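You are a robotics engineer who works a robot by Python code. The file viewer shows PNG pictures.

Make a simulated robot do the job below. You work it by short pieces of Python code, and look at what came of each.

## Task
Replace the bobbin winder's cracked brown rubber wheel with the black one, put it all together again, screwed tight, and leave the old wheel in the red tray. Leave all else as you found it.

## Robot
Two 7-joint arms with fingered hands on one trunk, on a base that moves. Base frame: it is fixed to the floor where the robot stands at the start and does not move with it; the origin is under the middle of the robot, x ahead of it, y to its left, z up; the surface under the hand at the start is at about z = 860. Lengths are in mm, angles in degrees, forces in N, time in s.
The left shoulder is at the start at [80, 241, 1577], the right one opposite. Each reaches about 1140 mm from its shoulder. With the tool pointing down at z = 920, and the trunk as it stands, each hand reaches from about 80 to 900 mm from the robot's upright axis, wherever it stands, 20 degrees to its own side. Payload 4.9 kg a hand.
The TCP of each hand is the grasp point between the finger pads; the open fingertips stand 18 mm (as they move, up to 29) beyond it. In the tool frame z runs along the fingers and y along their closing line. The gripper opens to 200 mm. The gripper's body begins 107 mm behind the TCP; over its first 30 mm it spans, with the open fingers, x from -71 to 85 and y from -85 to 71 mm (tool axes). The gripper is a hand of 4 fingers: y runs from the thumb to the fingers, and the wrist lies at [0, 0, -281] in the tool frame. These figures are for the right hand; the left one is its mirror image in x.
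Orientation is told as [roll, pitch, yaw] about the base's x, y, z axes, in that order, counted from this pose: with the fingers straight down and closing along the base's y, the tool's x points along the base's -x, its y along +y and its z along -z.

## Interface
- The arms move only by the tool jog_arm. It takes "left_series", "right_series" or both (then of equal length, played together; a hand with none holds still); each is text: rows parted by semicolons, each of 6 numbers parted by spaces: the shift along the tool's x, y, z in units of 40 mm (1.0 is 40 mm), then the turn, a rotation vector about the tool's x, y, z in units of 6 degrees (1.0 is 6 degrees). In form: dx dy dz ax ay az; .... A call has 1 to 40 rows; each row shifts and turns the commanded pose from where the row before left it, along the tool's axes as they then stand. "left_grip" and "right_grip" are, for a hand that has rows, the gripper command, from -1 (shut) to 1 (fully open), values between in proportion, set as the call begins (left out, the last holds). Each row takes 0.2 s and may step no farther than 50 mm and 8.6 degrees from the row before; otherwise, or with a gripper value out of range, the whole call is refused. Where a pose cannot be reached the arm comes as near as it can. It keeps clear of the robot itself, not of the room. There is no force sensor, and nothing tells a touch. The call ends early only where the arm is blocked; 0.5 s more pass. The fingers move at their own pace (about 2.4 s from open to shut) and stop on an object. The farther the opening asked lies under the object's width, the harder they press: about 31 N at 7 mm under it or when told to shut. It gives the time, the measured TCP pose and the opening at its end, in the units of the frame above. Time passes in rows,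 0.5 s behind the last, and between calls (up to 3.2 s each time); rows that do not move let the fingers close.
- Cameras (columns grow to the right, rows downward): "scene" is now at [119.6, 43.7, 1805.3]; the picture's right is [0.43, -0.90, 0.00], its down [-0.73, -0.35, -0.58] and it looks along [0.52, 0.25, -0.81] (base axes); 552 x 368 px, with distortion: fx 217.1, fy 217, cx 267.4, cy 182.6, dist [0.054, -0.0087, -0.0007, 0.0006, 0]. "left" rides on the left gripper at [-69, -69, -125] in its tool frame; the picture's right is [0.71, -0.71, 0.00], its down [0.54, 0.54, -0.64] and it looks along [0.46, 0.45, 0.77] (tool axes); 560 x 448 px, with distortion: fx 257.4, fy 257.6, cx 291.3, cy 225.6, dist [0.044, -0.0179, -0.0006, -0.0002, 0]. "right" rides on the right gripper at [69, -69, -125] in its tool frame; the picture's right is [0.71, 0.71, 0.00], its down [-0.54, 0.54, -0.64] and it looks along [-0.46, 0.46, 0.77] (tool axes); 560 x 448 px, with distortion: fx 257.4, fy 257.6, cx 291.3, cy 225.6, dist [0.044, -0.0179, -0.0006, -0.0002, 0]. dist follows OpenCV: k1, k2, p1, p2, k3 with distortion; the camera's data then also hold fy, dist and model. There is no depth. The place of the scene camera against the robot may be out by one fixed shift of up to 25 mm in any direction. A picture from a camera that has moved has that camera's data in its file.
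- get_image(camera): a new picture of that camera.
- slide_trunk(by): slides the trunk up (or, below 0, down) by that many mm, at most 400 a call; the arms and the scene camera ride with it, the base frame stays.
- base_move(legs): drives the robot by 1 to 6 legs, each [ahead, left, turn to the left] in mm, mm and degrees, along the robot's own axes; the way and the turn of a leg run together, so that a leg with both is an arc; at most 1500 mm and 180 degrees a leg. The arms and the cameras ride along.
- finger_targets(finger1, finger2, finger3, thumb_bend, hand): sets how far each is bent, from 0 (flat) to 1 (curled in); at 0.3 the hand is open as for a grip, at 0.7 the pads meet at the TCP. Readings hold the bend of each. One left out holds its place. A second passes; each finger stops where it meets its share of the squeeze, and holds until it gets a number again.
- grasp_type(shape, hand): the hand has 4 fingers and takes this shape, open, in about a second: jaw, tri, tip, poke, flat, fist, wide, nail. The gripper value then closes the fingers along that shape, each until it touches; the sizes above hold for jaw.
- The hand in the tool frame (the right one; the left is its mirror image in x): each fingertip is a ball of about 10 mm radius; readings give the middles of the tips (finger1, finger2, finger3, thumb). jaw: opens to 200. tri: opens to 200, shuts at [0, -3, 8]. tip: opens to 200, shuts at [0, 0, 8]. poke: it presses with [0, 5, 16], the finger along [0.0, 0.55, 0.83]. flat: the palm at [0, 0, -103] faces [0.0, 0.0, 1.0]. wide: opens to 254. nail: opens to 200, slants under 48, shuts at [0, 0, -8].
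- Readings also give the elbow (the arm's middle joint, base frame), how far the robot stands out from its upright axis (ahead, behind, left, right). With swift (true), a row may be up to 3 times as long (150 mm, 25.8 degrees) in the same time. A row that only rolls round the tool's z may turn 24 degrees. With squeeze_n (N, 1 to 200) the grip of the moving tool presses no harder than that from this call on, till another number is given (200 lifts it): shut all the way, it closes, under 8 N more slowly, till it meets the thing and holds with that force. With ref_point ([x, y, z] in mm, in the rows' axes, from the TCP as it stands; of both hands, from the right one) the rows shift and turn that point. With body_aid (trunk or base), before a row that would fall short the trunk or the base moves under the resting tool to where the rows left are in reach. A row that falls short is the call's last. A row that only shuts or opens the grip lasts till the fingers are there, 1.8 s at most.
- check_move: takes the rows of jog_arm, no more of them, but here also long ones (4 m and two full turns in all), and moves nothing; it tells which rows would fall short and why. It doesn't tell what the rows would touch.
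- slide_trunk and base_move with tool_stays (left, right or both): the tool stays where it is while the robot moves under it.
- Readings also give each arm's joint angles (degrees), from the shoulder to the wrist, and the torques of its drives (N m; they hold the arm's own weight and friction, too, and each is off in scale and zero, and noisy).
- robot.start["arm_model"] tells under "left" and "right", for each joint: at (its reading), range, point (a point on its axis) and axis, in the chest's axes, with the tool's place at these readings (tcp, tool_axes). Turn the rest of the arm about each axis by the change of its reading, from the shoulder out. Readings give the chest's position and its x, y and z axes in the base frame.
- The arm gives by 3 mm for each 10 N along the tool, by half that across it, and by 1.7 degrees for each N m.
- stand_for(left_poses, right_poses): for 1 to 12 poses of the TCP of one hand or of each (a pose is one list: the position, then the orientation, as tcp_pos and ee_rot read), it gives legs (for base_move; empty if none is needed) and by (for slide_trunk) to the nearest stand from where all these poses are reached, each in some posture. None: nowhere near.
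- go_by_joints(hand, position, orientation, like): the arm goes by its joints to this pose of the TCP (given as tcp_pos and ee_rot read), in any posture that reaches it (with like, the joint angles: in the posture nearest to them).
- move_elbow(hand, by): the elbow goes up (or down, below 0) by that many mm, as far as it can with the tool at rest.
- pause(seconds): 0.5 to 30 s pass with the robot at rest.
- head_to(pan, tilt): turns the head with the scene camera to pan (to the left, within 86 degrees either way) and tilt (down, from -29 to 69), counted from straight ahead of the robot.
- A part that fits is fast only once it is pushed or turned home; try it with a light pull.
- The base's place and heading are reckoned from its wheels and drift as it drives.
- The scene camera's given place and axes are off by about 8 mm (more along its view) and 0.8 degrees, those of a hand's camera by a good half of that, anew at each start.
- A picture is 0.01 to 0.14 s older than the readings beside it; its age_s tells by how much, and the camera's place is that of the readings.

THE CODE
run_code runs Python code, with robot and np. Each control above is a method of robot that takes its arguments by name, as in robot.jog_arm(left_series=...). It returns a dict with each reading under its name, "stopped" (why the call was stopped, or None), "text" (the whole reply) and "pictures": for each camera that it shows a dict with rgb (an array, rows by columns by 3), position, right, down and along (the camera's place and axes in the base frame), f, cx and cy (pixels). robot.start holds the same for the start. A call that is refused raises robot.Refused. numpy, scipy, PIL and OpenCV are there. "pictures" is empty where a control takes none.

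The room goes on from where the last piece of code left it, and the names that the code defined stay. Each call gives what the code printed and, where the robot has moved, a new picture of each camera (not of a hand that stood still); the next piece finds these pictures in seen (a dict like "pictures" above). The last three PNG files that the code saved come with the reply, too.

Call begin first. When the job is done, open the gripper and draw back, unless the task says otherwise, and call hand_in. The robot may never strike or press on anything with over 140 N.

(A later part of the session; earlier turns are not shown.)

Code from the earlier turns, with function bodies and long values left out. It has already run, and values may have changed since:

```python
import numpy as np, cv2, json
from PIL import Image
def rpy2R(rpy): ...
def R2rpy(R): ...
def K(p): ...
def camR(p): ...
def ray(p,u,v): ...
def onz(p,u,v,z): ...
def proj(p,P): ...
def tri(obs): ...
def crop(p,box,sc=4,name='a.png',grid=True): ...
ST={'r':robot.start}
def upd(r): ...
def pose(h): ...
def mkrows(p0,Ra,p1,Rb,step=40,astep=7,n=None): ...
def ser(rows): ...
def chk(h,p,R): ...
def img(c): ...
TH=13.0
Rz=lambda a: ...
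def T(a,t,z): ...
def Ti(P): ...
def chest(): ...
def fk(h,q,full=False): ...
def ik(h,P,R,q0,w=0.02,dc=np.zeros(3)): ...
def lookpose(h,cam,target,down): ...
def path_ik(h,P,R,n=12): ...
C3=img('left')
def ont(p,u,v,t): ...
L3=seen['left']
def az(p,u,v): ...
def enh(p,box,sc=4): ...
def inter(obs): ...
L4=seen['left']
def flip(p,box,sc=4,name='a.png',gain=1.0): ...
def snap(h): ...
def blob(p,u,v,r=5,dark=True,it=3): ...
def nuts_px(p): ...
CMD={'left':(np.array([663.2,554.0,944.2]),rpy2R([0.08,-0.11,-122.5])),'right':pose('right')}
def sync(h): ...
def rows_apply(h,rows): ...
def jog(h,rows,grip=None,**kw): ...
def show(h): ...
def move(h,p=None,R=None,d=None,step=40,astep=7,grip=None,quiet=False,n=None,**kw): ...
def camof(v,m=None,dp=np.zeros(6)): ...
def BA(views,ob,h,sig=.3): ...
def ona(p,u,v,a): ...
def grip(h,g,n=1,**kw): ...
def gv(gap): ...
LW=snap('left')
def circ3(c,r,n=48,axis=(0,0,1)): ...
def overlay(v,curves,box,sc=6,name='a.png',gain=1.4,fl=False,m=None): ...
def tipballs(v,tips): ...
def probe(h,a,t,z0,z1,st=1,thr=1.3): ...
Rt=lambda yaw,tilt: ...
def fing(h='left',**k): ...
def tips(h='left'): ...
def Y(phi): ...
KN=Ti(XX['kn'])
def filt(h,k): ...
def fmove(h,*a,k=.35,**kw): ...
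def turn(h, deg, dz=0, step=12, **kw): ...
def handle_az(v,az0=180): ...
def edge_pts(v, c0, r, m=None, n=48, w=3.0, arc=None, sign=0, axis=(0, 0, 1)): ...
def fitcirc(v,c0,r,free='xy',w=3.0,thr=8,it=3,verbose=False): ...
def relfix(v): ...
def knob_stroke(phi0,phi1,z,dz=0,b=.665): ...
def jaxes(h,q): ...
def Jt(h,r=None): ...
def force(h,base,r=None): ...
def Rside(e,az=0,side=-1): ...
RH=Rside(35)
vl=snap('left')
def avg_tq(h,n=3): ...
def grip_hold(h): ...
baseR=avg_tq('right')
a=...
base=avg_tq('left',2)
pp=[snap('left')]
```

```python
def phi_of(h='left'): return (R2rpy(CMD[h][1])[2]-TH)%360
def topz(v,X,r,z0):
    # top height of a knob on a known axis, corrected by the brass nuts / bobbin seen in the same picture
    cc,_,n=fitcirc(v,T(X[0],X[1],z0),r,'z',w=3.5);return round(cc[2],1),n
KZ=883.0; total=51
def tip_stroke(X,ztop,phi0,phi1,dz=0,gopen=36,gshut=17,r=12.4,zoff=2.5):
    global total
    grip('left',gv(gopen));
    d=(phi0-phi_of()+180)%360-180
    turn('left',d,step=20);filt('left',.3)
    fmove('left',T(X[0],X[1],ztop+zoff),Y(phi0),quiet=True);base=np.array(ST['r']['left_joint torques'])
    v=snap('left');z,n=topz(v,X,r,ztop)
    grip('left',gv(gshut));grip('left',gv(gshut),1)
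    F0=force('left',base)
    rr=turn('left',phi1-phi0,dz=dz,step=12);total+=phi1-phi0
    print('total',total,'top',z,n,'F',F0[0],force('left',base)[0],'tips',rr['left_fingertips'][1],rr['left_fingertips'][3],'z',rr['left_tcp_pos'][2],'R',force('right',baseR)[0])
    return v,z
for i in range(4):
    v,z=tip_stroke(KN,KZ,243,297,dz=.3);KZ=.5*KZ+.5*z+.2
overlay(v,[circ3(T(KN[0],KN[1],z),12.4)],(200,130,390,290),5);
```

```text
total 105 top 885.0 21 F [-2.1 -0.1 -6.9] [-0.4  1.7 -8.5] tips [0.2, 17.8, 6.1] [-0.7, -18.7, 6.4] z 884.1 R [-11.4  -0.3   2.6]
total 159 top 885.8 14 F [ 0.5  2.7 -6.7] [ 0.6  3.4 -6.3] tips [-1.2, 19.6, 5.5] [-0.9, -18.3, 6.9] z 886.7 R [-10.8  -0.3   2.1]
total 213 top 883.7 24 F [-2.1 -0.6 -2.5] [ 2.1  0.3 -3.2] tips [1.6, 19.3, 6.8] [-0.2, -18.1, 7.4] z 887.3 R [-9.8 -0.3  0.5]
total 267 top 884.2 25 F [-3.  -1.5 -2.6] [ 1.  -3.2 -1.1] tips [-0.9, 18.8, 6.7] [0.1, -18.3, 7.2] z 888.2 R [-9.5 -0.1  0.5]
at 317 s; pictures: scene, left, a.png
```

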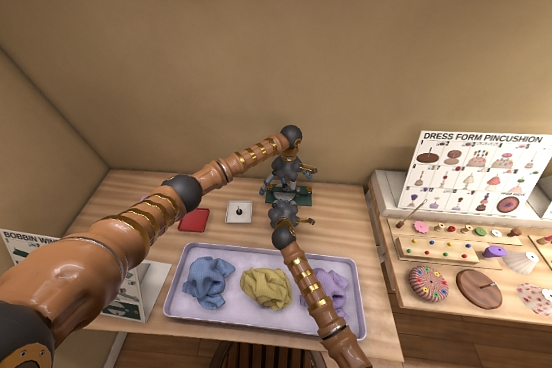

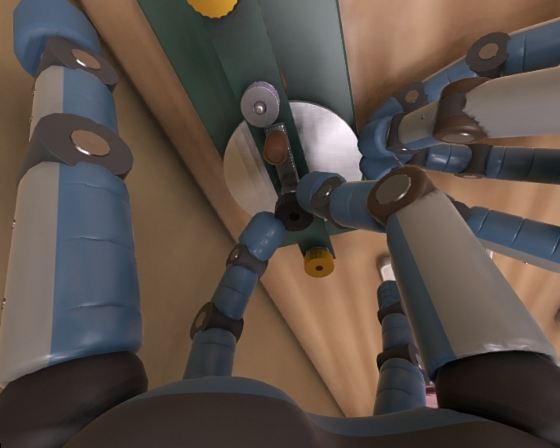

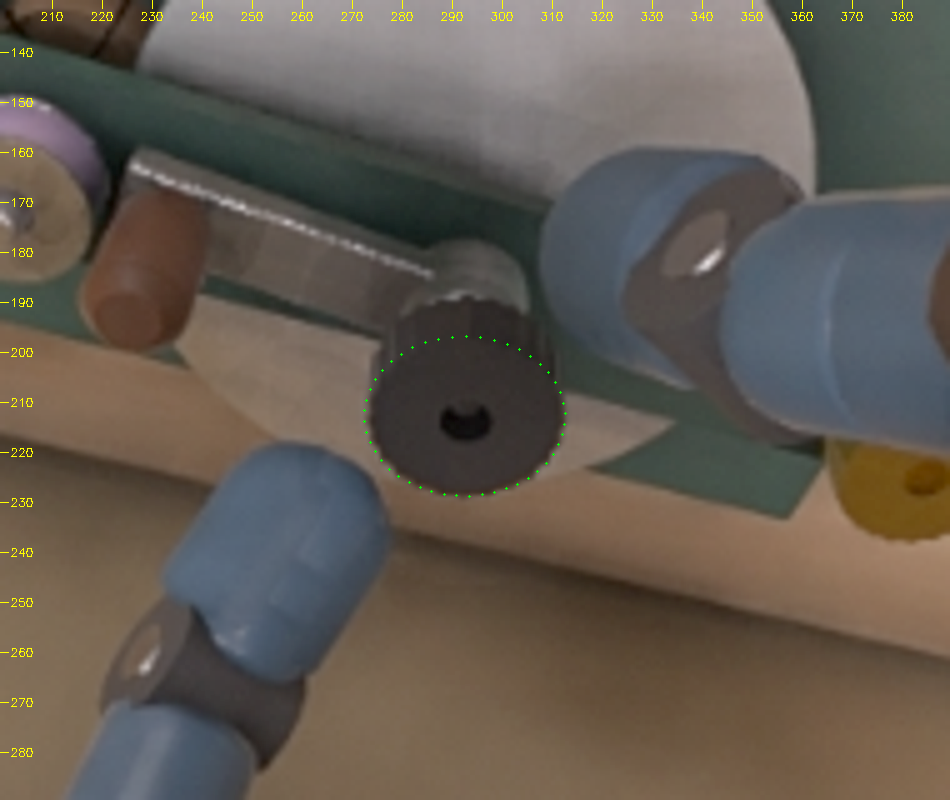

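```python
rp=[snap('right')];lp=[v]
KZ=884.0
for i in range(6):
    v,z=tip_stroke(KN,KZ,243,297,dz=.2);KZ=.7*KZ+.3*z+.15
    if i in(2,5): rp.append(snap('right'));lp.append(v)
Image.fromarray(np.vstack([np.hstack([cv2.resize(np.ascontiguousarray(np.rot90(x['rgb'][110:210,130:230],-1)),None,fx=5,fy=5,interpolation=cv2.INTER_CUBIC) for x in rp]),np.hstack([overlay(x,[],(240,150,340,250),5,None) for x in lp])])).save('a.png')
```

```text
total 321 top 883.1 29 F [ 0.1  0.5 -2.8] [ 0.7  0.9 -2.6] tips [-0.4, 18.3, 7.5] [0.5, -17.5, 7.9] z 886.5 R [-10.7  -0.4   1.4]
total 375 top 884.1 12 F [ 1.4  0.1 -6.4] [ 1.5  1.1 -5.8] tips [-0.5, 17.7, 6.0] [0.2, -17.6, 5.8] z 885.8 R [-10.6  -0.5   1.1]
total 429 top 884.8 17 F [ 0.  -0.5 -5.5] [ 0.6  0.7 -3.4] tips [-1.3, 18.1, 7.6] [-0.7, -17.8, 6.1] z 886.6 R [-10.   -0.4   1.2]
total 483 top 884.3 20 F [ 0.2  0.4 -5.2] [-0.2  1.1 -4.1] tips [-2.4, 17.5, 6.3] [-0.3, -18.5, 5.6] z 885.6 R [-9.7 -0.5  1.5]
total 537 top 885.7 7 F [ 0.3 -0.1 -5. ] [ 0.5  1.3 -5.2] tips [-1.7, 18.3, 5.7] [-0.2, -17.9, 5.4] z 886.9 R [-7.7  0.1 -0.2]
total 591 top 884.9 5 F [-0.5  0.  -4.3] [-0.6  0.7 -3.9] tips [-1.0, 19.1, 7.1] [-0.1, -17.6, 6.6] z 887.5 R [-11.3  -0.3   2.7]
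at 362 s; pictures: scene, a.png
```

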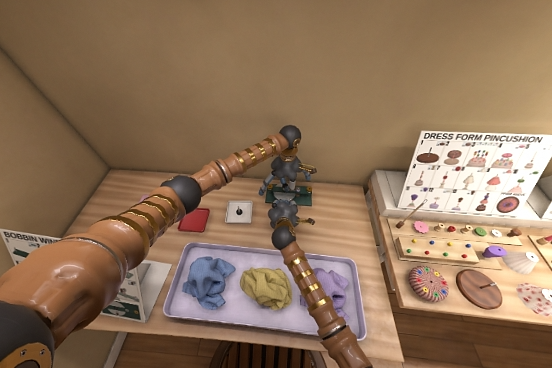

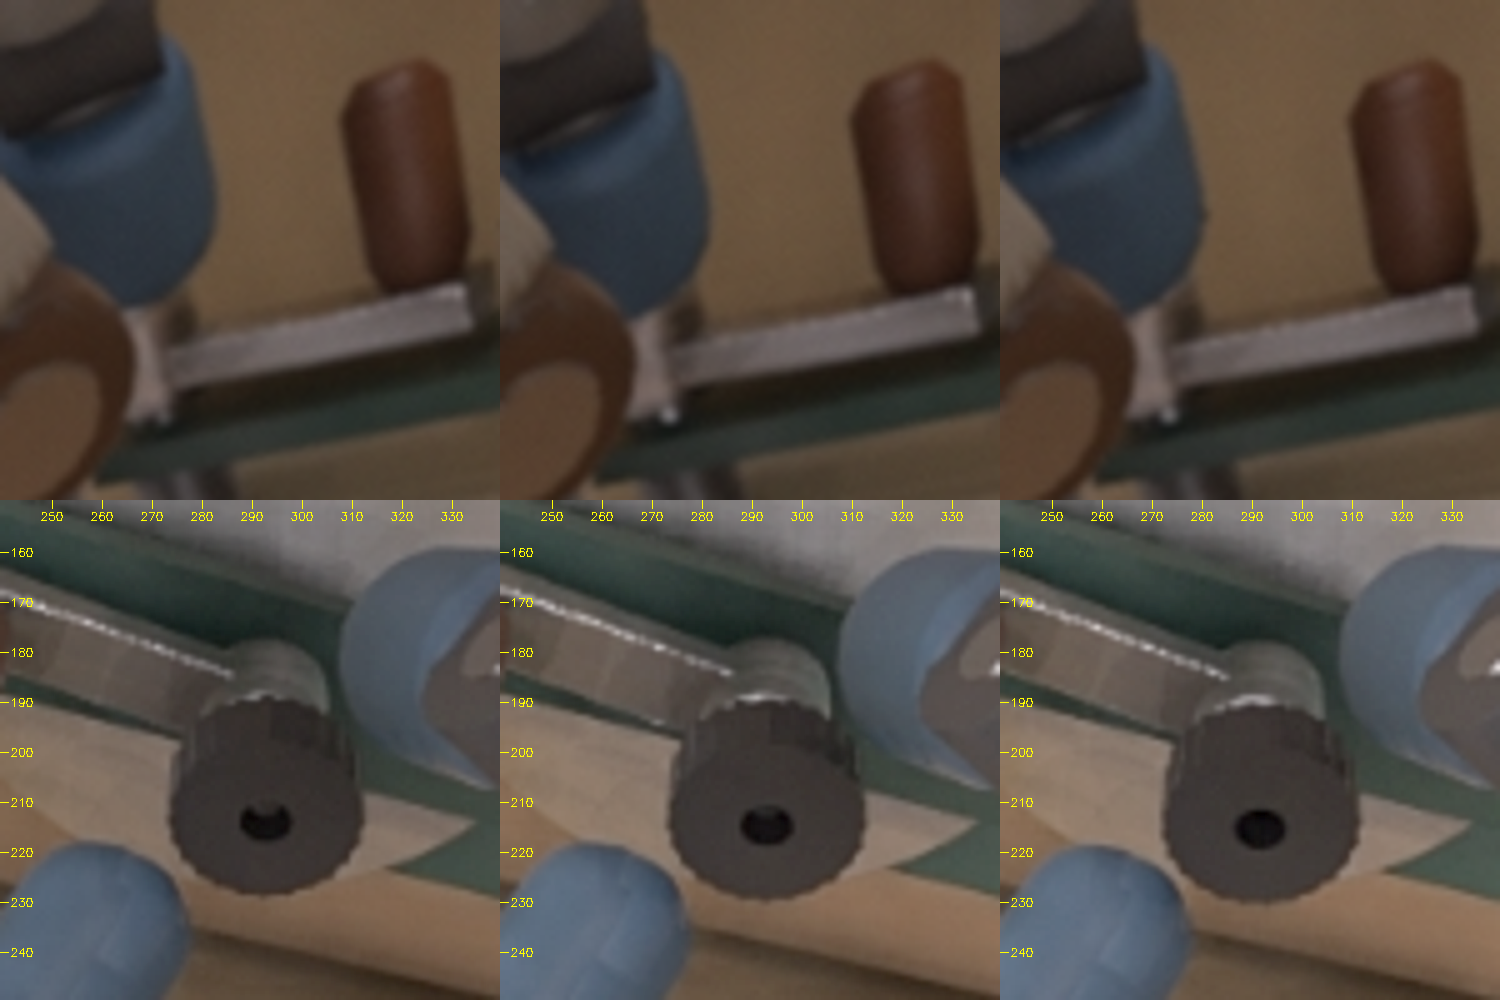

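```python
import time
t0=time.time()
def holez(v,X,z0):
    c=camof(v);u,w=proj(c,T(X[0],X[1],z0))[0];u,w=blob(v,u,w,r=7,it=6)
    zs=np.arange(z0-8,z0+8,.1);uv=proj(c,[T(X[0],X[1],z) for z in zs]);return zs[np.argmin(np.linalg.norm(uv-[u,w],axis=1))]
def tip_stroke(X,ztop,phi0,phi1,dz=0,gopen=36,gshut=17,zoff=2.0,rb=True):
    global total
    grip('left',gv(gopen));
    d=(phi0-phi_of()+180)%360-180
    turn('left',d,step=20);filt('left',.3)
    fmove('left',T(X[0],X[1],ztop+zoff),Y(phi0),quiet=True);base=np.array(ST['r']['left_joint torques'])
    v=snap('left');z=holez(v,X,ztop)
    grip('left',gv(gshut));grip('left',gv(gshut),1)
    F0=force('left',base)
    rr=turn('left',phi1-phi0,dz=dz,step=12);total+=phi1-phi0;F1=force('left',base)[0]
    print('total',total,'top %.1f'%z,'F',F0[0],F1,'tips',rr['left_fingertips'][1],rr['left_fingertips'][3],'z',rr['left_tcp_pos'][2],'R',force('right',baseR)[0] if rb else '')
    return v,z,F1
KZ=885.3
for i in range(7):
    v,z,F=tip_stroke(KN,KZ,243,297,dz=.2);KZ=.7*KZ+.3*z+.2
    if F[2]>-1.2: break
overlay(v,[],(240,150,340,250),5);print(time.time()-t0)
```

```text
total 645 top 888.5 F [ 0.9  0.1 -7.2] [-0.3  0.3 -8.1] tips [-1.1, 17.8, 6.2] [-0.6, -17.8, 6.1] z 886.4 R [-9.4 -0.3  1.4]
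total 699 top 887.5 F [ 0.3  0.1 -4.4] [ 0.7  0.8 -5.8] tips [-2.0, 18.1, 5.5] [-0.1, -17.8, 6.9] z 887.2 R [-8.4 -0.1  0.5]
total 753 top 885.0 F [ 2.1  0.1 -3.4] [ 1.8  0.8 -2.2] tips [-0.3, 17.4, 6.9] [-0.2, -17.2, 5.0] z 887.9 R [-9.5 -0.3  0.7]
total 807 top 884.5 F [ 0.7  0.1 -9.4] [ 0.6  1.  -7.4] tips [-2.9, 17.3, 6.8] [-0.2, -17.4, 5.9] z 885.7 R [-9.  -0.4  0.9]
total 861 top 885.6 F [ 0.9 -0.2 -4.2] [ 2.3  1.2 -6.4] tips [-1.5, 18.5, 5.5] [0.3, -18.5, 4.8] z 887.4 R [-7.6  0.2 -0.3]
total 915 top 886.0 F [-0.4  1.5 -5.9] [-0.2  2.9 -8.3] tips [-1.5, 19.1, 7.5] [0.3, -17.7, 6.3] z 887.8 R [-7.7  0.2  0.4]
total 969 top 885.4 F [ 0.6  0.2 -3.8] [ 1.6  1.  -3.4] tips [-0.5, 18.5, 7.3] [-0.2, -18.1, 7.6] z 888.1 R [-9.4 -0.2  1.5]
91.79738140106201
at 414 s; pictures: scene, a.png
```

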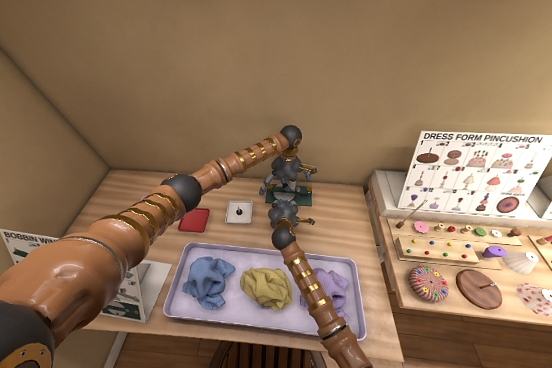

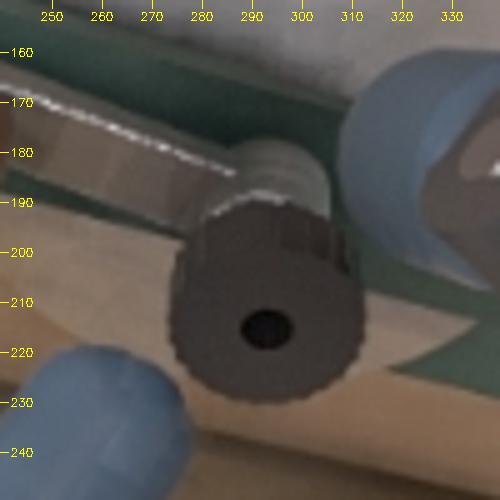

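```python
def shift_between(v0,v1,box):
    a=cv2.cvtColor(v0['rgb'],cv2.COLOR_RGB2GRAY).astype(np.float32);b=cv2.cvtColor(v1['rgb'],cv2.COLOR_RGB2GRAY).astype(np.float32)
    x0,y0,x1,y1=box;tm=a[y0:y1,x0:x1];M=np.array([[1,0,x0],[0,1,y0]],np.float32)
    res=cv2.matchTemplate(b[y0-12:y1+12,x0-12:x1+12],tm,cv2.TM_CCOEFF_NORMED);j,i=np.unravel_index(res.argmax(),res.shape);M[0,2]+=i-12;M[1,2]+=j-12
    try: _,M=cv2.findTransformECC(tm,b,M,cv2.MOTION_TRANSLATION,(3,50,1e-4),None,1)
    except cv2.error: pass
    return M[:,2]-[x0,y0]
ref=lp[0]
def krise(v): 
    s1=shift_between(ref,v,(190,145,275,195));s2=shift_between(ref,v,(272,205,314,233));return (s2-s1)[1]
print([krise(x) for x in lp],krise(v))
for i in range(8):
    v,z,F=tip_stroke(KN,KZ,243,297,dz=.2);kr=krise(v);print(kr);KZ=883.8+kr*.95+.2
    if F[2]>-1.2: break
overlay(v,[],(240,150,340,250),5);
```

```text
[np.float64(0.0), np.float64(1.4799041748046875), np.float64(1.59271240234375)] 2.263885498046875
total 1023 top 886.7 F [-0.4  1.7 -5.6] [ 2.6  2.6 -5.9] tips [-1.0, 17.8, 6.3] [0.6, -17.9, 6.4] z 887.3 R [-7.6 -0.   0. ]
2.9530029296875
total 1077 top 886.1 F [ 1.8 -0.1 -5.1] [ 1.2  1.5 -4.1] tips [-2.8, 18.7, 6.8] [0.1, -18.0, 5.7] z 888.0 R [-8.9 -0.4  0.9]
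2.1285247802734375
total 1131 top 887.1 F [ 0.7  0.3 -5.5] [ 1.8  1.  -5.8] tips [-0.6, 19.3, 6.5] [-0.1, -18.9, 5.9] z 888.0 R [-8.7 -0.3  0.1]
2.938232421875
total 1185 top 887.2 F [ 0.3 -0.5 -3.5] [ 1.4 -0.3 -3.9] tips [-0.5, 19.5, 7.8] [0.3, -17.6, 6.3] z 888.6 R [-7.4 -0.1 -0.3]
3.47100830078125
total 1239 top 885.7 F [ 1.5 -0.2 -4.6] [ 0.9  1.  -3.3] tips [-1.8, 19.0, 6.5] [0.7, -16.6, 6.1] z 887.9 R [-6.7 -0.2 -0.8]
2.2906951904296875
total 1293 top 886.6 F [ 1.8  0.1 -3.2] [ 1.3  0.7 -4.1] tips [-1.5, 18.1, 5.5] [0.0, -18.5, 5.9] z 886.7 R [-7.5 -0.2 -0.4]
3.9673919677734375
total 1347 top 887.2 F [ 0.4 -0.4 -4.5] [ 1.1 -0.1 -3.8] tips [-0.5, 19.2, 7.1] [-0.1, -18.7, 6.7] z 889.3 R [-8.2 -0.4  0.4]
3.01934814453125
total 1401 top 887.4 F [-0.4  2.  -4.1] [ 0.3  0.  -3.5] tips [-1.5, 19.1, 8.0] [0.0, -16.6, 7.0] z 888.0 R [-7.5 -0.3 -0.3]
3.079498291015625
at 472 s; pictures: scene, a.png
```

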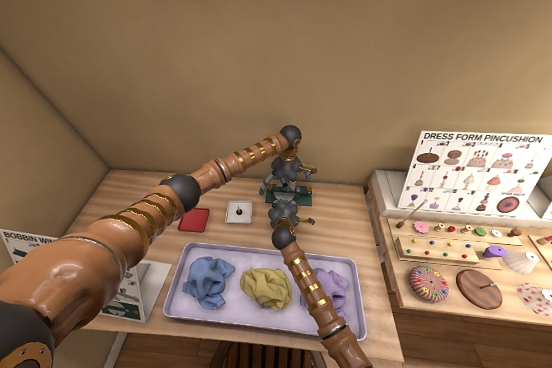

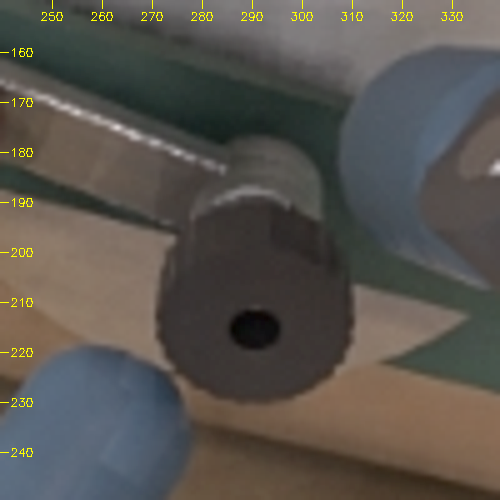

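```python
def kz(total): return 883.3+total/360
for i in range(10):
    v,z,F=tip_stroke(KN,kz(total),243,297,dz=.2,zoff=1.5);kr=krise(v);print(round(kr,1),end=' ')
    if F[2]>-1.2: break
overlay(snap('left'),[],(240,150,340,250),5);
```

```text
total 1455 top 888.9 F [ 2.2 -0.6 -5.2] [ 1.5 -0.1 -4. ] tips [-0.2, 18.6, 6.7] [-0.5, -17.4, 7.5] z 888.2 R [-8.3 -0.5  0.4]
3.6 total 1509 top 889.2 F [ 0.7  0.5 -6.9] [ 2.3 -0.5 -6.5] tips [-0.1, 19.6, 7.5] [-0.6, -17.1, 6.9] z 888.2 R [-6.2  0.1 -1.3]
3.5 total 1563 top 888.7 F [ 0.7  0.3 -5.7] [ 1.4 -0.1 -6.9] tips [0.2, 19.3, 7.1] [-0.3, -16.7, 5.7] z 887.6 R [-7.3 -0.2 -0.7]
4.0 total 1617 top 889.3 F [ 1.6  0.6 -2.8] [ 3.   0.8 -3.3] tips [-2.4, 18.7, 6.0] [-0.2, -16.7, 6.6] z 887.4 R [-6.4 -0.  -1.6]
4.5 total 1671 top 891.1 F [ 1.7 -0.1 -3.6] [ 1.7  1.1 -0.5] tips [-2.5, 18.0, 5.3] [0.1, -18.1, 5.7] z 889.3 R [-6.8 -0.  -1.1]
4.0
at 508 s; pictures: scene, a.png
```

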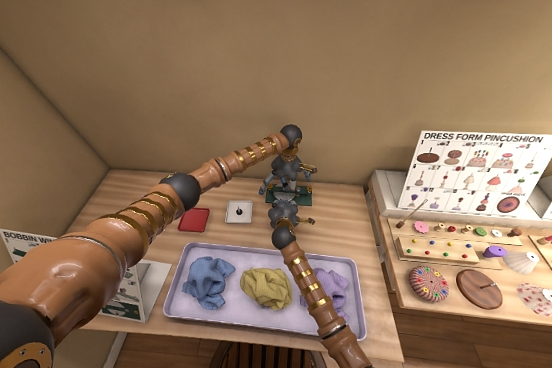

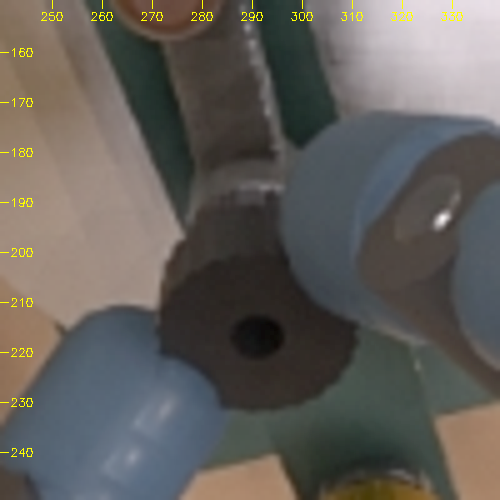

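```python
def lifttest(h='left',dz=2.0):
    b=avg_tq(h,2);z0=ST['r'][h+'_tcp_pos'][2];v0=snap(h)
    move(h,d=[0,0,dz],quiet=True);v1=snap(h);F=force(h,b)[0]
    print('lift: dz %.1f'%(ST['r'][h+'_tcp_pos'][2]-z0),'F',F,'part shift',shift_between(v0,v1,(275,205,305,228)),'tips',ST['r'][h+'_fingertips'][1::2])
    return F,v0,v1
F,v0,v1=lifttest(dz=2.5)
Image.fromarray(np.hstack([overlay(x,[],(240,150,340,250),5,None) for x in (v0,v1)])).save('a.png')
```

```text
lift: dz 3.2 F [-0.7 -0.2 -0.5] part shift [ 0.05 -0.04] tips [[-1.0, 18.0, 6.2], [0.1, -18.1, 5.7]]
at 509 s; pictures: scene, a.png
```

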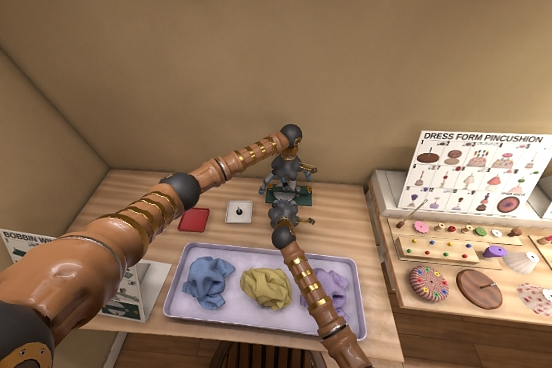

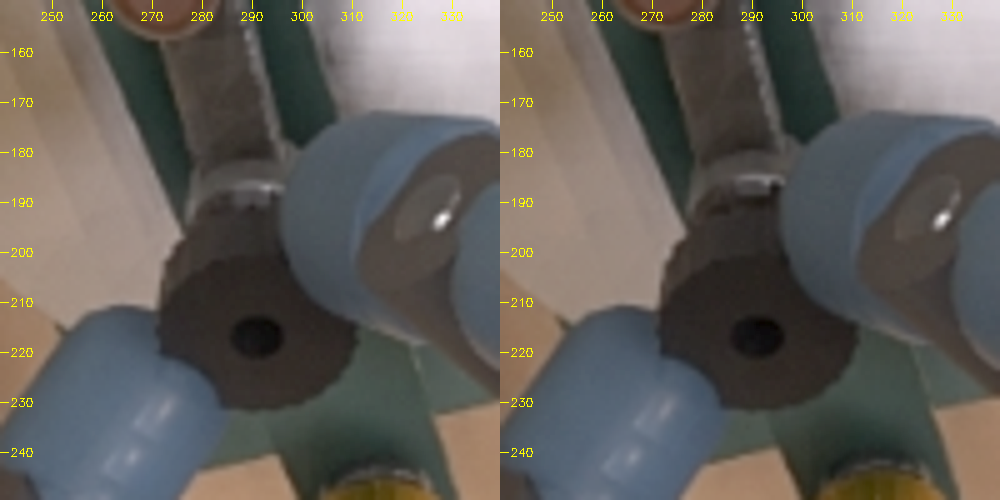

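```python
KNOB_OFF=dict(cmd=CMD['left'],pic=v1,total=total)
move('left',d=[0,0,25],step=8)
turn('left',-27);v=snap('left')
move('right',T(750,402,835),RH,step=10)
fmove('right',T(710,402,880),RH)
fmove('right',T(640,200,960),RH)
fmove('right',T(610,110,970),Rt(-16,35))
overlay(v,[],(220,120,370,260),6);
```

```text
left T [849.3 402.4 917.9] rot [-0.1, 0.2, -49.8] err [-1.2 -0.2  0.8] gap 24.3 J [ 12  53 -71  71  49 -93  78] t 510.6
right T [750.3 402.  835.2] rot [-45.4, -35.2, 73.3] err [0.3 0.  0.2] gap 0.1 J [-11  -9 -20 101 -39 -48 -90] t 512.8
right T [709.4 401.2 878.3] rot [-45.3, -35.2, 73.2] err [-0.6 -0.8 -1.7] gap 0.1 J [-12 -14 -21 111 -38 -53 -93] t 513.7
right T [639.6 200.1 958.2] rot [-45.4, -35.2, 73.2] err [-0.4  0.1 -1.8] gap 0.1 J [ -14  -32    5  135  -10  -49 -120] t 515.9
right T [609.  109.  969.3] rot [18.8, -29.9, -20.9] err [-1.  -1.  -0.7] gap 0.1 J [ 11 -22   4 141  10 -85 -73] t 518.6
at 519 s; pictures: scene, right, left, a.png
```

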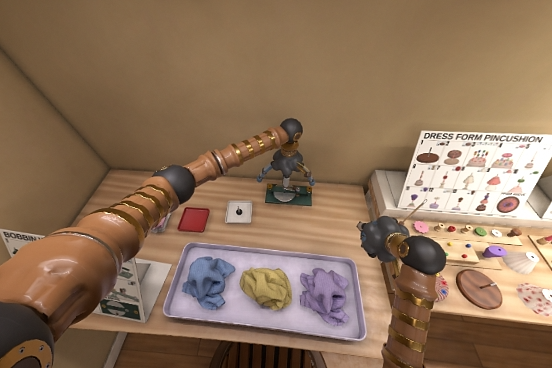

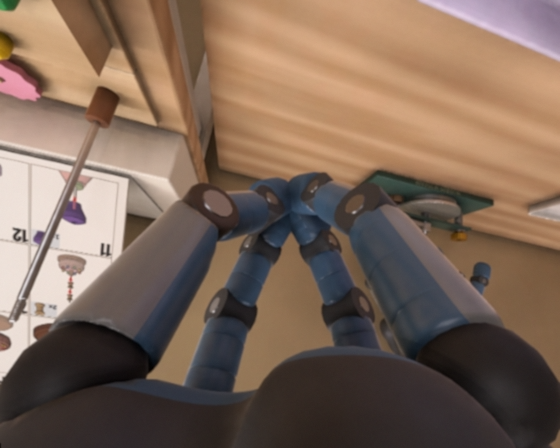

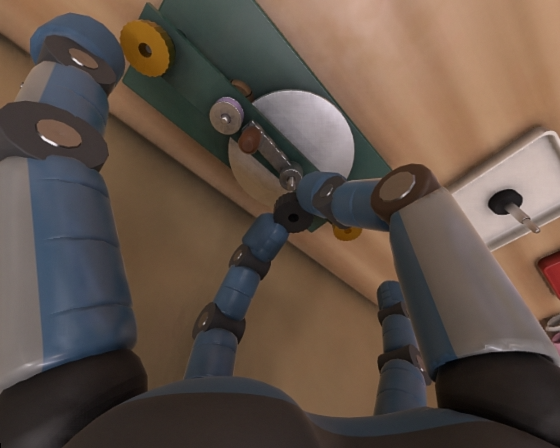

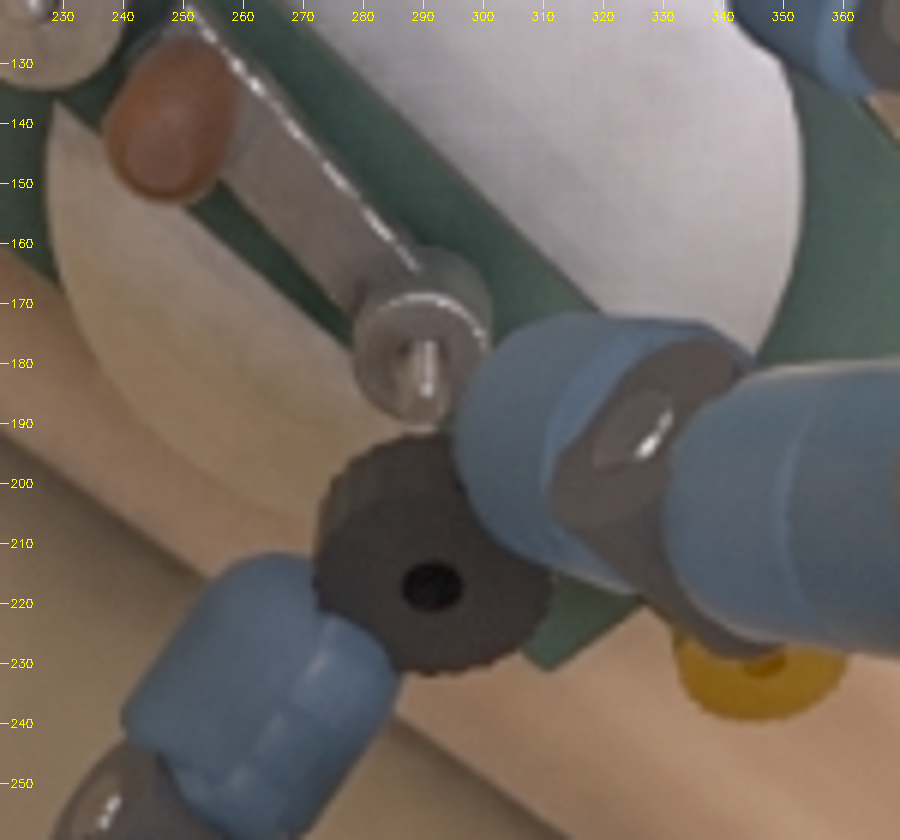

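```python
def descend(h,a,t,z0,z1,R=None,st=1.0,thr=3.0,verbose=True):
    move(h,T(a,t,z0),R,quiet=True);filt(h,.4);move(h,T(a,t,z0),R,quiet=True)
    b=avg_tq(h,2)
    for z in np.arange(z0-st,z1-.01,-st):
        r=move(h,T(a,t,z),R,quiet=True);F=force(h,b)[0]
        if verbose: print('  z %.1f meas'%z,np.round(Ti(r[h+'_tcp_pos']),1),'F',F)
        if F[2]>thr or np.hypot(F[0],F[1])>2.5*thr: return z,True,b
    return z,False,b
PARK={}
fmove('left',T(740,300,915),Y(270))
fmove('left',T(740,300,835),Y(270),step=25)
z,hit,b=descend('left',740,300,825,818)
```

```text
left T [740.1 299.1 914.8] rot [-0.3, -0.1, -76.7] err [ 0.1 -0.9 -0.2] gap 24.3 J [  8  51 -78  82  49 -94  68] t 520.0
left T [739.1 299.2 834.1] rot [-0.4, 0.0, -76.7] err [-0.9 -0.8 -0.9] gap 24.3 J [  6  47 -80  74  47 -86  65] t 521.3
  z 824.0 meas [740.3 299.8 824. ] F [ 0.1 -0.2 -1.9]
  z 823.0 meas [740.8 300.7 823.3] F [ 0.1 -0.3 -0.5]
  z 822.0 meas [739.5 300.6 822. ] F [-0.   0.1 -0.5]
  z 821.0 meas [739.8 300.3 820.7] F [-0.2 -0.3  0.3]
  z 820.0 meas [739.2 300.6 820.2] F [ 0.  -0.1 -0.7]
  z 819.0 meas [738.8 300.5 818.5] F [-0.4  0.1 -0.7]
  z 818.0 meas [739.7 299.7 818. ] F [ 0.6 -0.  -1.4]
at 527 s; pictures: scene, left
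```

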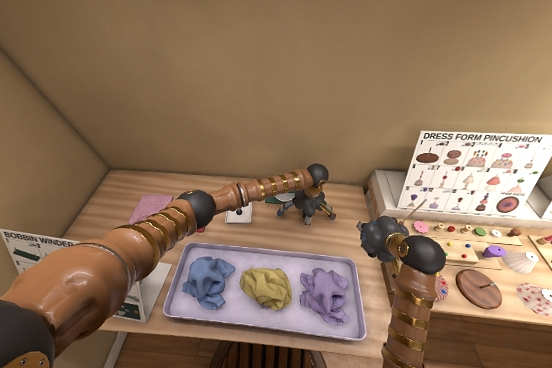

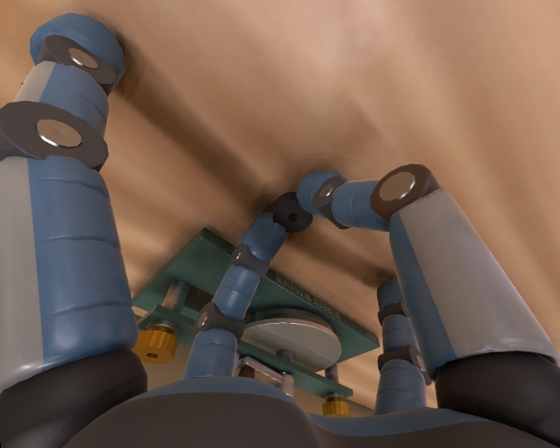

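```python
move('left',T(740,300,818.7),quiet=True)
grip('left',gv(28));grip('left',gv(40));tips();v0=snap('left')
move('left',T(740,300,850),step=15);v1=snap('left')
cc,r_,n=fitcirc(v1,T(740,300,816),12.4,'xy',w=5);print(Ti(cc),n);PARK['knob']=(740,300)
fmove('left',T(790,380,925),Y(270))
fmove('left',T(KN[0],KN[1],905),Y(270));v2=snap('left')
Image.fromarray(np.hstack([overlay(x,[],(240,140,340,250),5,None) for x in (v0,v1,v2)])).save('a.png')
```

```text
tips [[-143.1, -0.3, -10.1], [0.1, 29.0, 6.6], [145.5, -0.4, -13.2], [0.0, -28.5, 7.4]] tq [-1.04, 28.93, 9.25, 9.12, 0.01, 0.18, 0.42]
left T [740.1 301.3 850.9] rot [-0.3, -0.1, -76.7] err [0.1 1.3 0.9] gap 40.0 J [  7  47 -79  76  46 -88  65] t 530.4
[740.32 302.07 816.  ] 28
left T [790.5 379.5 924.8] rot [-0.3, 0.1, -77.2] err [ 0.5 -0.5 -0.2] gap 40.0 J [ 16  52 -78  82  51 -95  60] t 531.7
left T [848.8 403.4 904.5] rot [0.0, 0.1, -77.4] err [-1.2  1.1 -0.5] gap 40.0 J [ 14  55 -76  70  52 -89  52] t 532.6
at 533 s; pictures: scene, left, a.png
```

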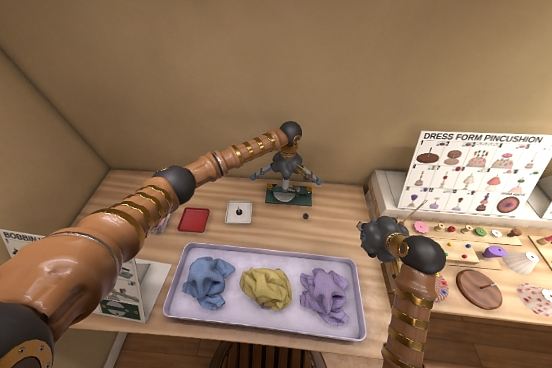

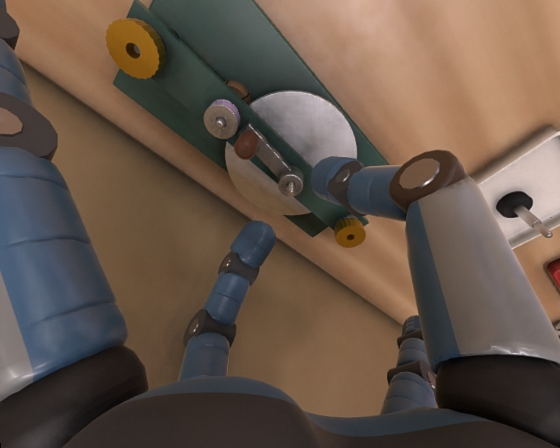

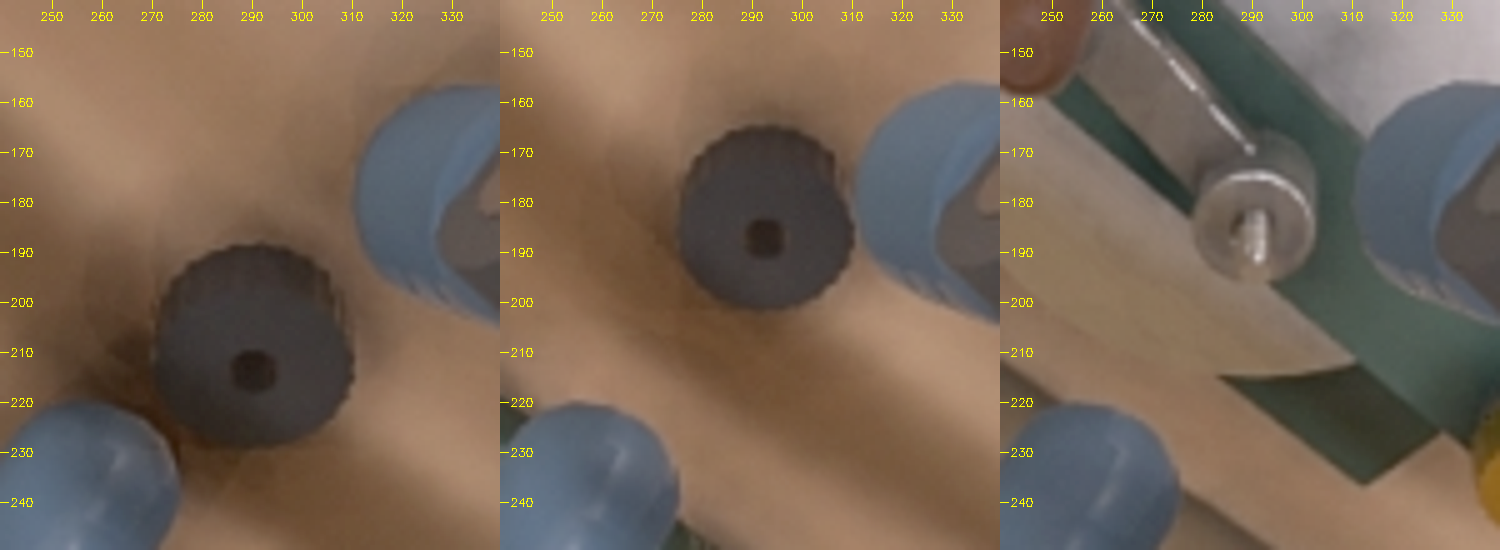

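```python
grip('left',gv(32))
fmove('left',T(KN[0],KN[1],890),Y(250));vA=snap('left')
fmove('left',T(KN[0],KN[1],870),Y(250),step=10)
fmove('left',T(KN[0],KN[1],870),Y(250));base=avg_tq('left',2);v0=snap('left')
grip('left',gv(11));grip('left',gv(11),1);show('left');tips();print(force('left',base));v1=snap('left')
for i in range(3):
    move('left',d=[0,0,2]);print(force('left',base))
v2=snap('left')
Image.fromarray(np.hstack([overlay(x,[],(215,130,340,250),4,None) for x in (v0,v1,v2)])).save('a.png')
overlay(vA,[circ3(T(KN[0],KN[1],867),8.5),circ3(T(KN[0],KN[1],880),2.5,16)],(255,160,325,230),12,'b.png');
```

```text
left T [850.2 401.9 891.6] rot [0.5, 0.3, -96.9] err [ 0.2 -0.4  1.6] gap 32.2 J [ 13  55 -79  69  53 -86  33] t 535.0
left T [850.5 401.7 870.5] rot [-0.1, -0.1, -96.8] err [ 0.4 -0.7  0.5] gap 32.2 J [ 13  55 -80  66  54 -84  32] t 536.1
left T [850.5 401.9 870. ] rot [-0.1, -0.1, -96.8] err [ 0.5 -0.5  0. ] gap 32.2 J [ 13  55 -80  66  54 -84  32] t 536.4
left T [850.2 403.1 868.3] rot [-0.1, -0.1, -96.8] err [-0.   0.9 -1.7] gap 17.9 J [ 13  55 -80  66  54 -84  32] t 539.0
tips [[-122.9, 0.4, 2.6], [-0.6, 16.1, 5.7], [116.6, 0.2, 5.7], [-0.2, -14.7, 6.4]] tq [-0.57, 32.97, 10.32, 7.97, 0.09, -0.06, 0.42]
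(array([ 0.5, -0. , -1.3]), np.float64(0.02))
left T [849.9 403.3 871. ] rot [-0.1, -0.1, -96.8] err [-0.3  1.2 -1. ] gap 17.9 J [ 13  55 -80  66  54 -84  32] t 539.6
(array([ 0.1, -0.5, -1.4]), np.float64(0.07))
left T [850.5 403.2 872.8] rot [-0.1, -0.1, -96.8] err [ 0.3  1.  -1.2] gap 17.9 J [ 13  55 -80  67  54 -85  32] t 540.1
(array([ 0.2, -1. , -3. ]), np.float64(0.01))
left T [851.4 403.  875.6] rot [-0.1, -0.1, -96.8] err [ 1.2  0.8 -0.4] gap 17.9 J [ 13  55 -80  67  54 -85  32] t 540.8
(array([ 0.2, -1. , -1.5]), np.float64(0.05))
at 541 s; pictures: scene, left, a.png, b.png
```

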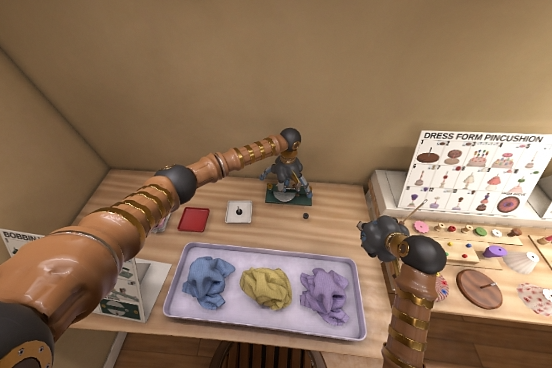

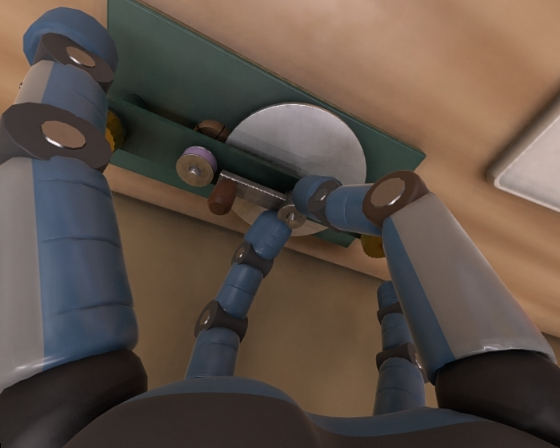

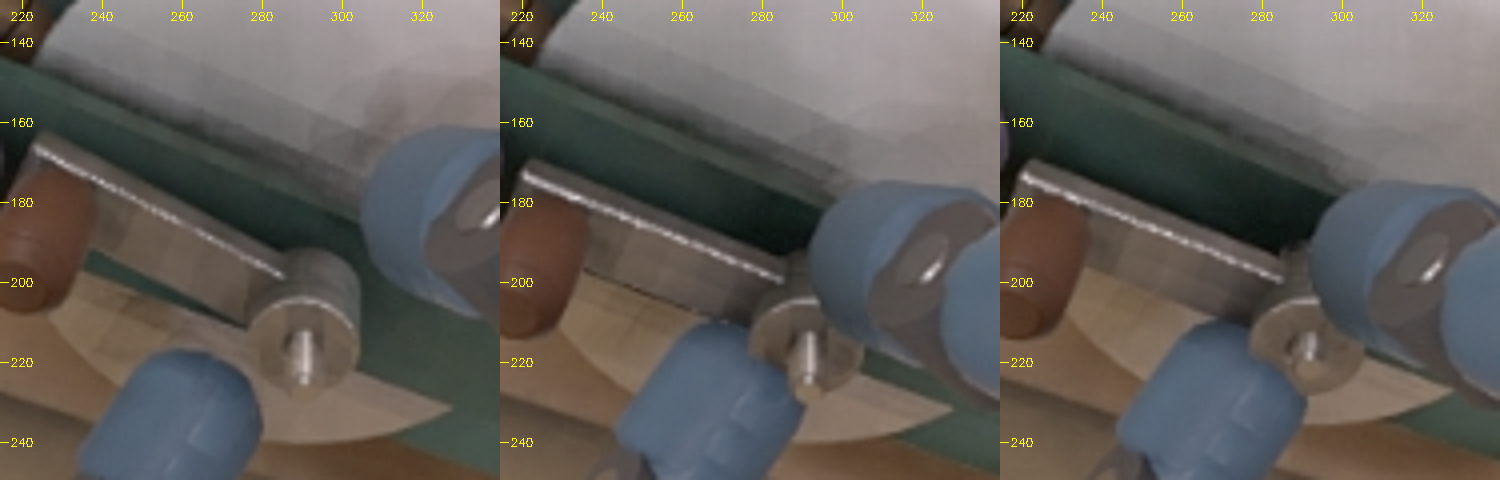

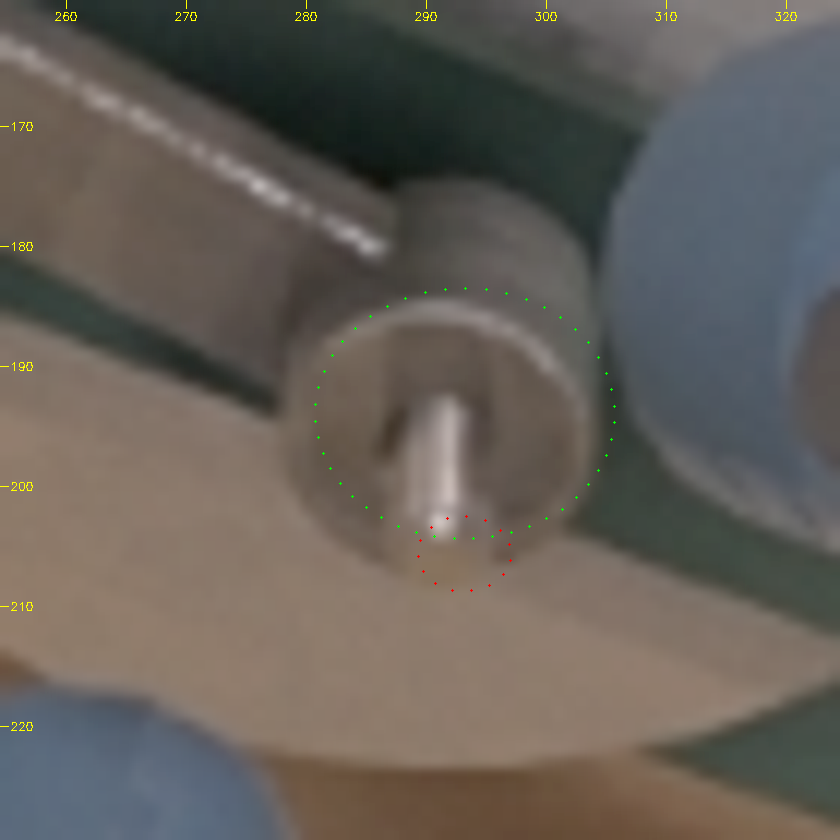

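```python
CRANK_OFF=dict(cmd=CMD['left'],pic=v1)
for i in range(3):
    move('left',d=[0,0,6],step=3,quiet=True);print(force('left',base))
v3=snap('left')
move('left',d=[0,0,20],step=10);v4=snap('left')
Image.fromarray(np.hstack([overlay(x,[],(255,150,325,240),10,None) for x in (v3,v4)])).save('a.png')
```

```text
(array([ 0.2, -1. , -2.2]), np.float64(0.09))
(array([-0.2, -0.6, -0.5]), np.float64(0.02))
(array([ 0.3, -0.5, -0.9]), np.float64(0.03))
left T [848.9 403.2 914.2] rot [-0.1, -0.1, -96.8] err [-1.2  1.   0.2] gap 17.9 J [ 14  57 -78  71  55 -89  34] t 543.7
at 544 s; pictures: scene, left, a.png
```

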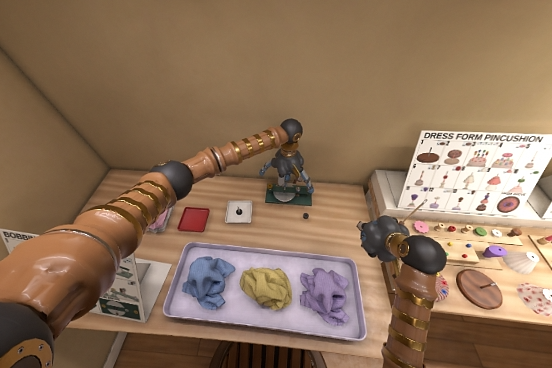

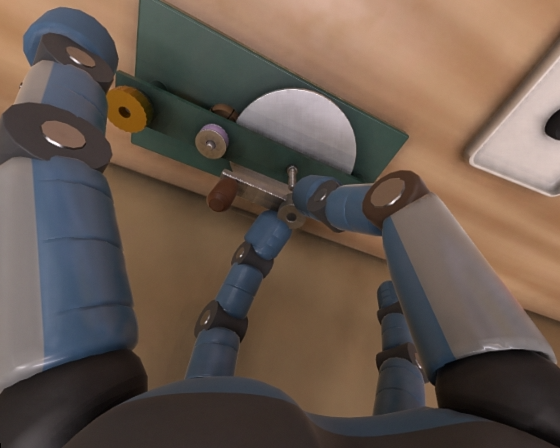

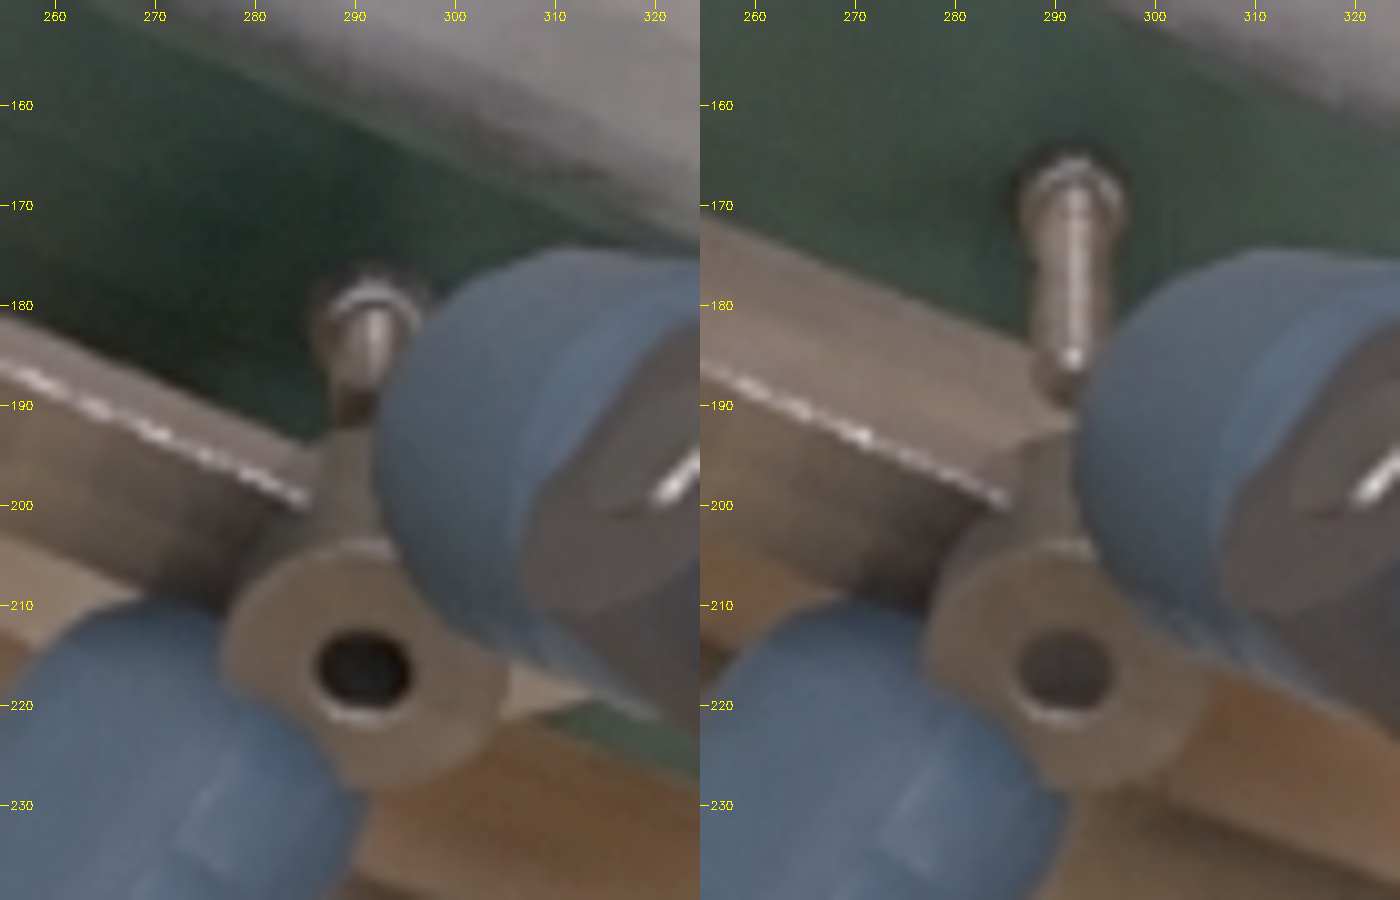

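```python
def topview(vs,a0,a1,t0,t1,z=801.5,s=2.0):
    A,Tt=np.meshgrid(np.arange(a1,a0,-1/s),np.arange(t1,t0,-1/s),indexing='ij')
    P=(Rz(TH)@np.stack([A.ravel(),Tt.ravel(),np.full(A.size,z)])).T;out=[]
    for v in vs:
        c=camof(v) if 'P' in v else v
        cc=(P-c['position'])@camR(c);x=cc[:,:2]/np.maximum(cc[:,2:],1);r2=(x**2).sum(1,keepdims=True);d=c['dist'];x=x*(1+d[0]*r2+d[1]*r2**2)
        u=(x[:,0]*c['f']+c['cx']);w=(x[:,1]*c['f']+c['cy']);u[r2[:,0]>3]=-9
        im=cv2.remap(v['rgb'],u.reshape(A.shape).astype(np.float32),w.reshape(A.shape).astype(np.float32),cv2.INTER_CUBIC)
        st=50 if s<4 else 10
        for a in range(int(np.ceil(a0/st))*st,int(a1),st): cv2.line(im,(0,int((a1-a)*s)),(12,int((a1-a)*s)),(255,255,0));cv2.putText(im,str(a),(14,int((a1-a)*s)+4),0,.4,(255,255,0))
        for t in range(int(np.ceil(t0/st))*st,int(t1),st): cv2.line(im,(int((t1-t)*s),0),(int((t1-t)*s),12),(255,255,0));cv2.putText(im,str(t),(int((t1-t)*s)-12,24),0,.4,(255,255,0))
        out.append(im)
    return out
Image.fromarray(topview([LW],520,950,400,950,z=810)[0]).save('a.png')
print([Ti(onz(seen['scene'],u,v,z)) for u,v,z in [(200,243,865),(355,259,865),(200,243,850),(355,259,850)]])
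print(Ti(tri([(L4,388,207),(L3,357,191)])[0]))
Image.fromarray(np.hstack([flip(C3,(345,195,420,255),10,None,1.5),flip(C3,(280,195,355,255),10,None,1.5)])).save('b.png')
```

```text
[array([568.29, 725.48, 865.  ]), array([562.43, 123.44, 865.  ]), array([573.99, 730.87, 850.  ]), array([568.03, 118.  , 850.  ])]
[553.04 794.96 817.21]
at 544 s; pictures: a.png, b.png
```

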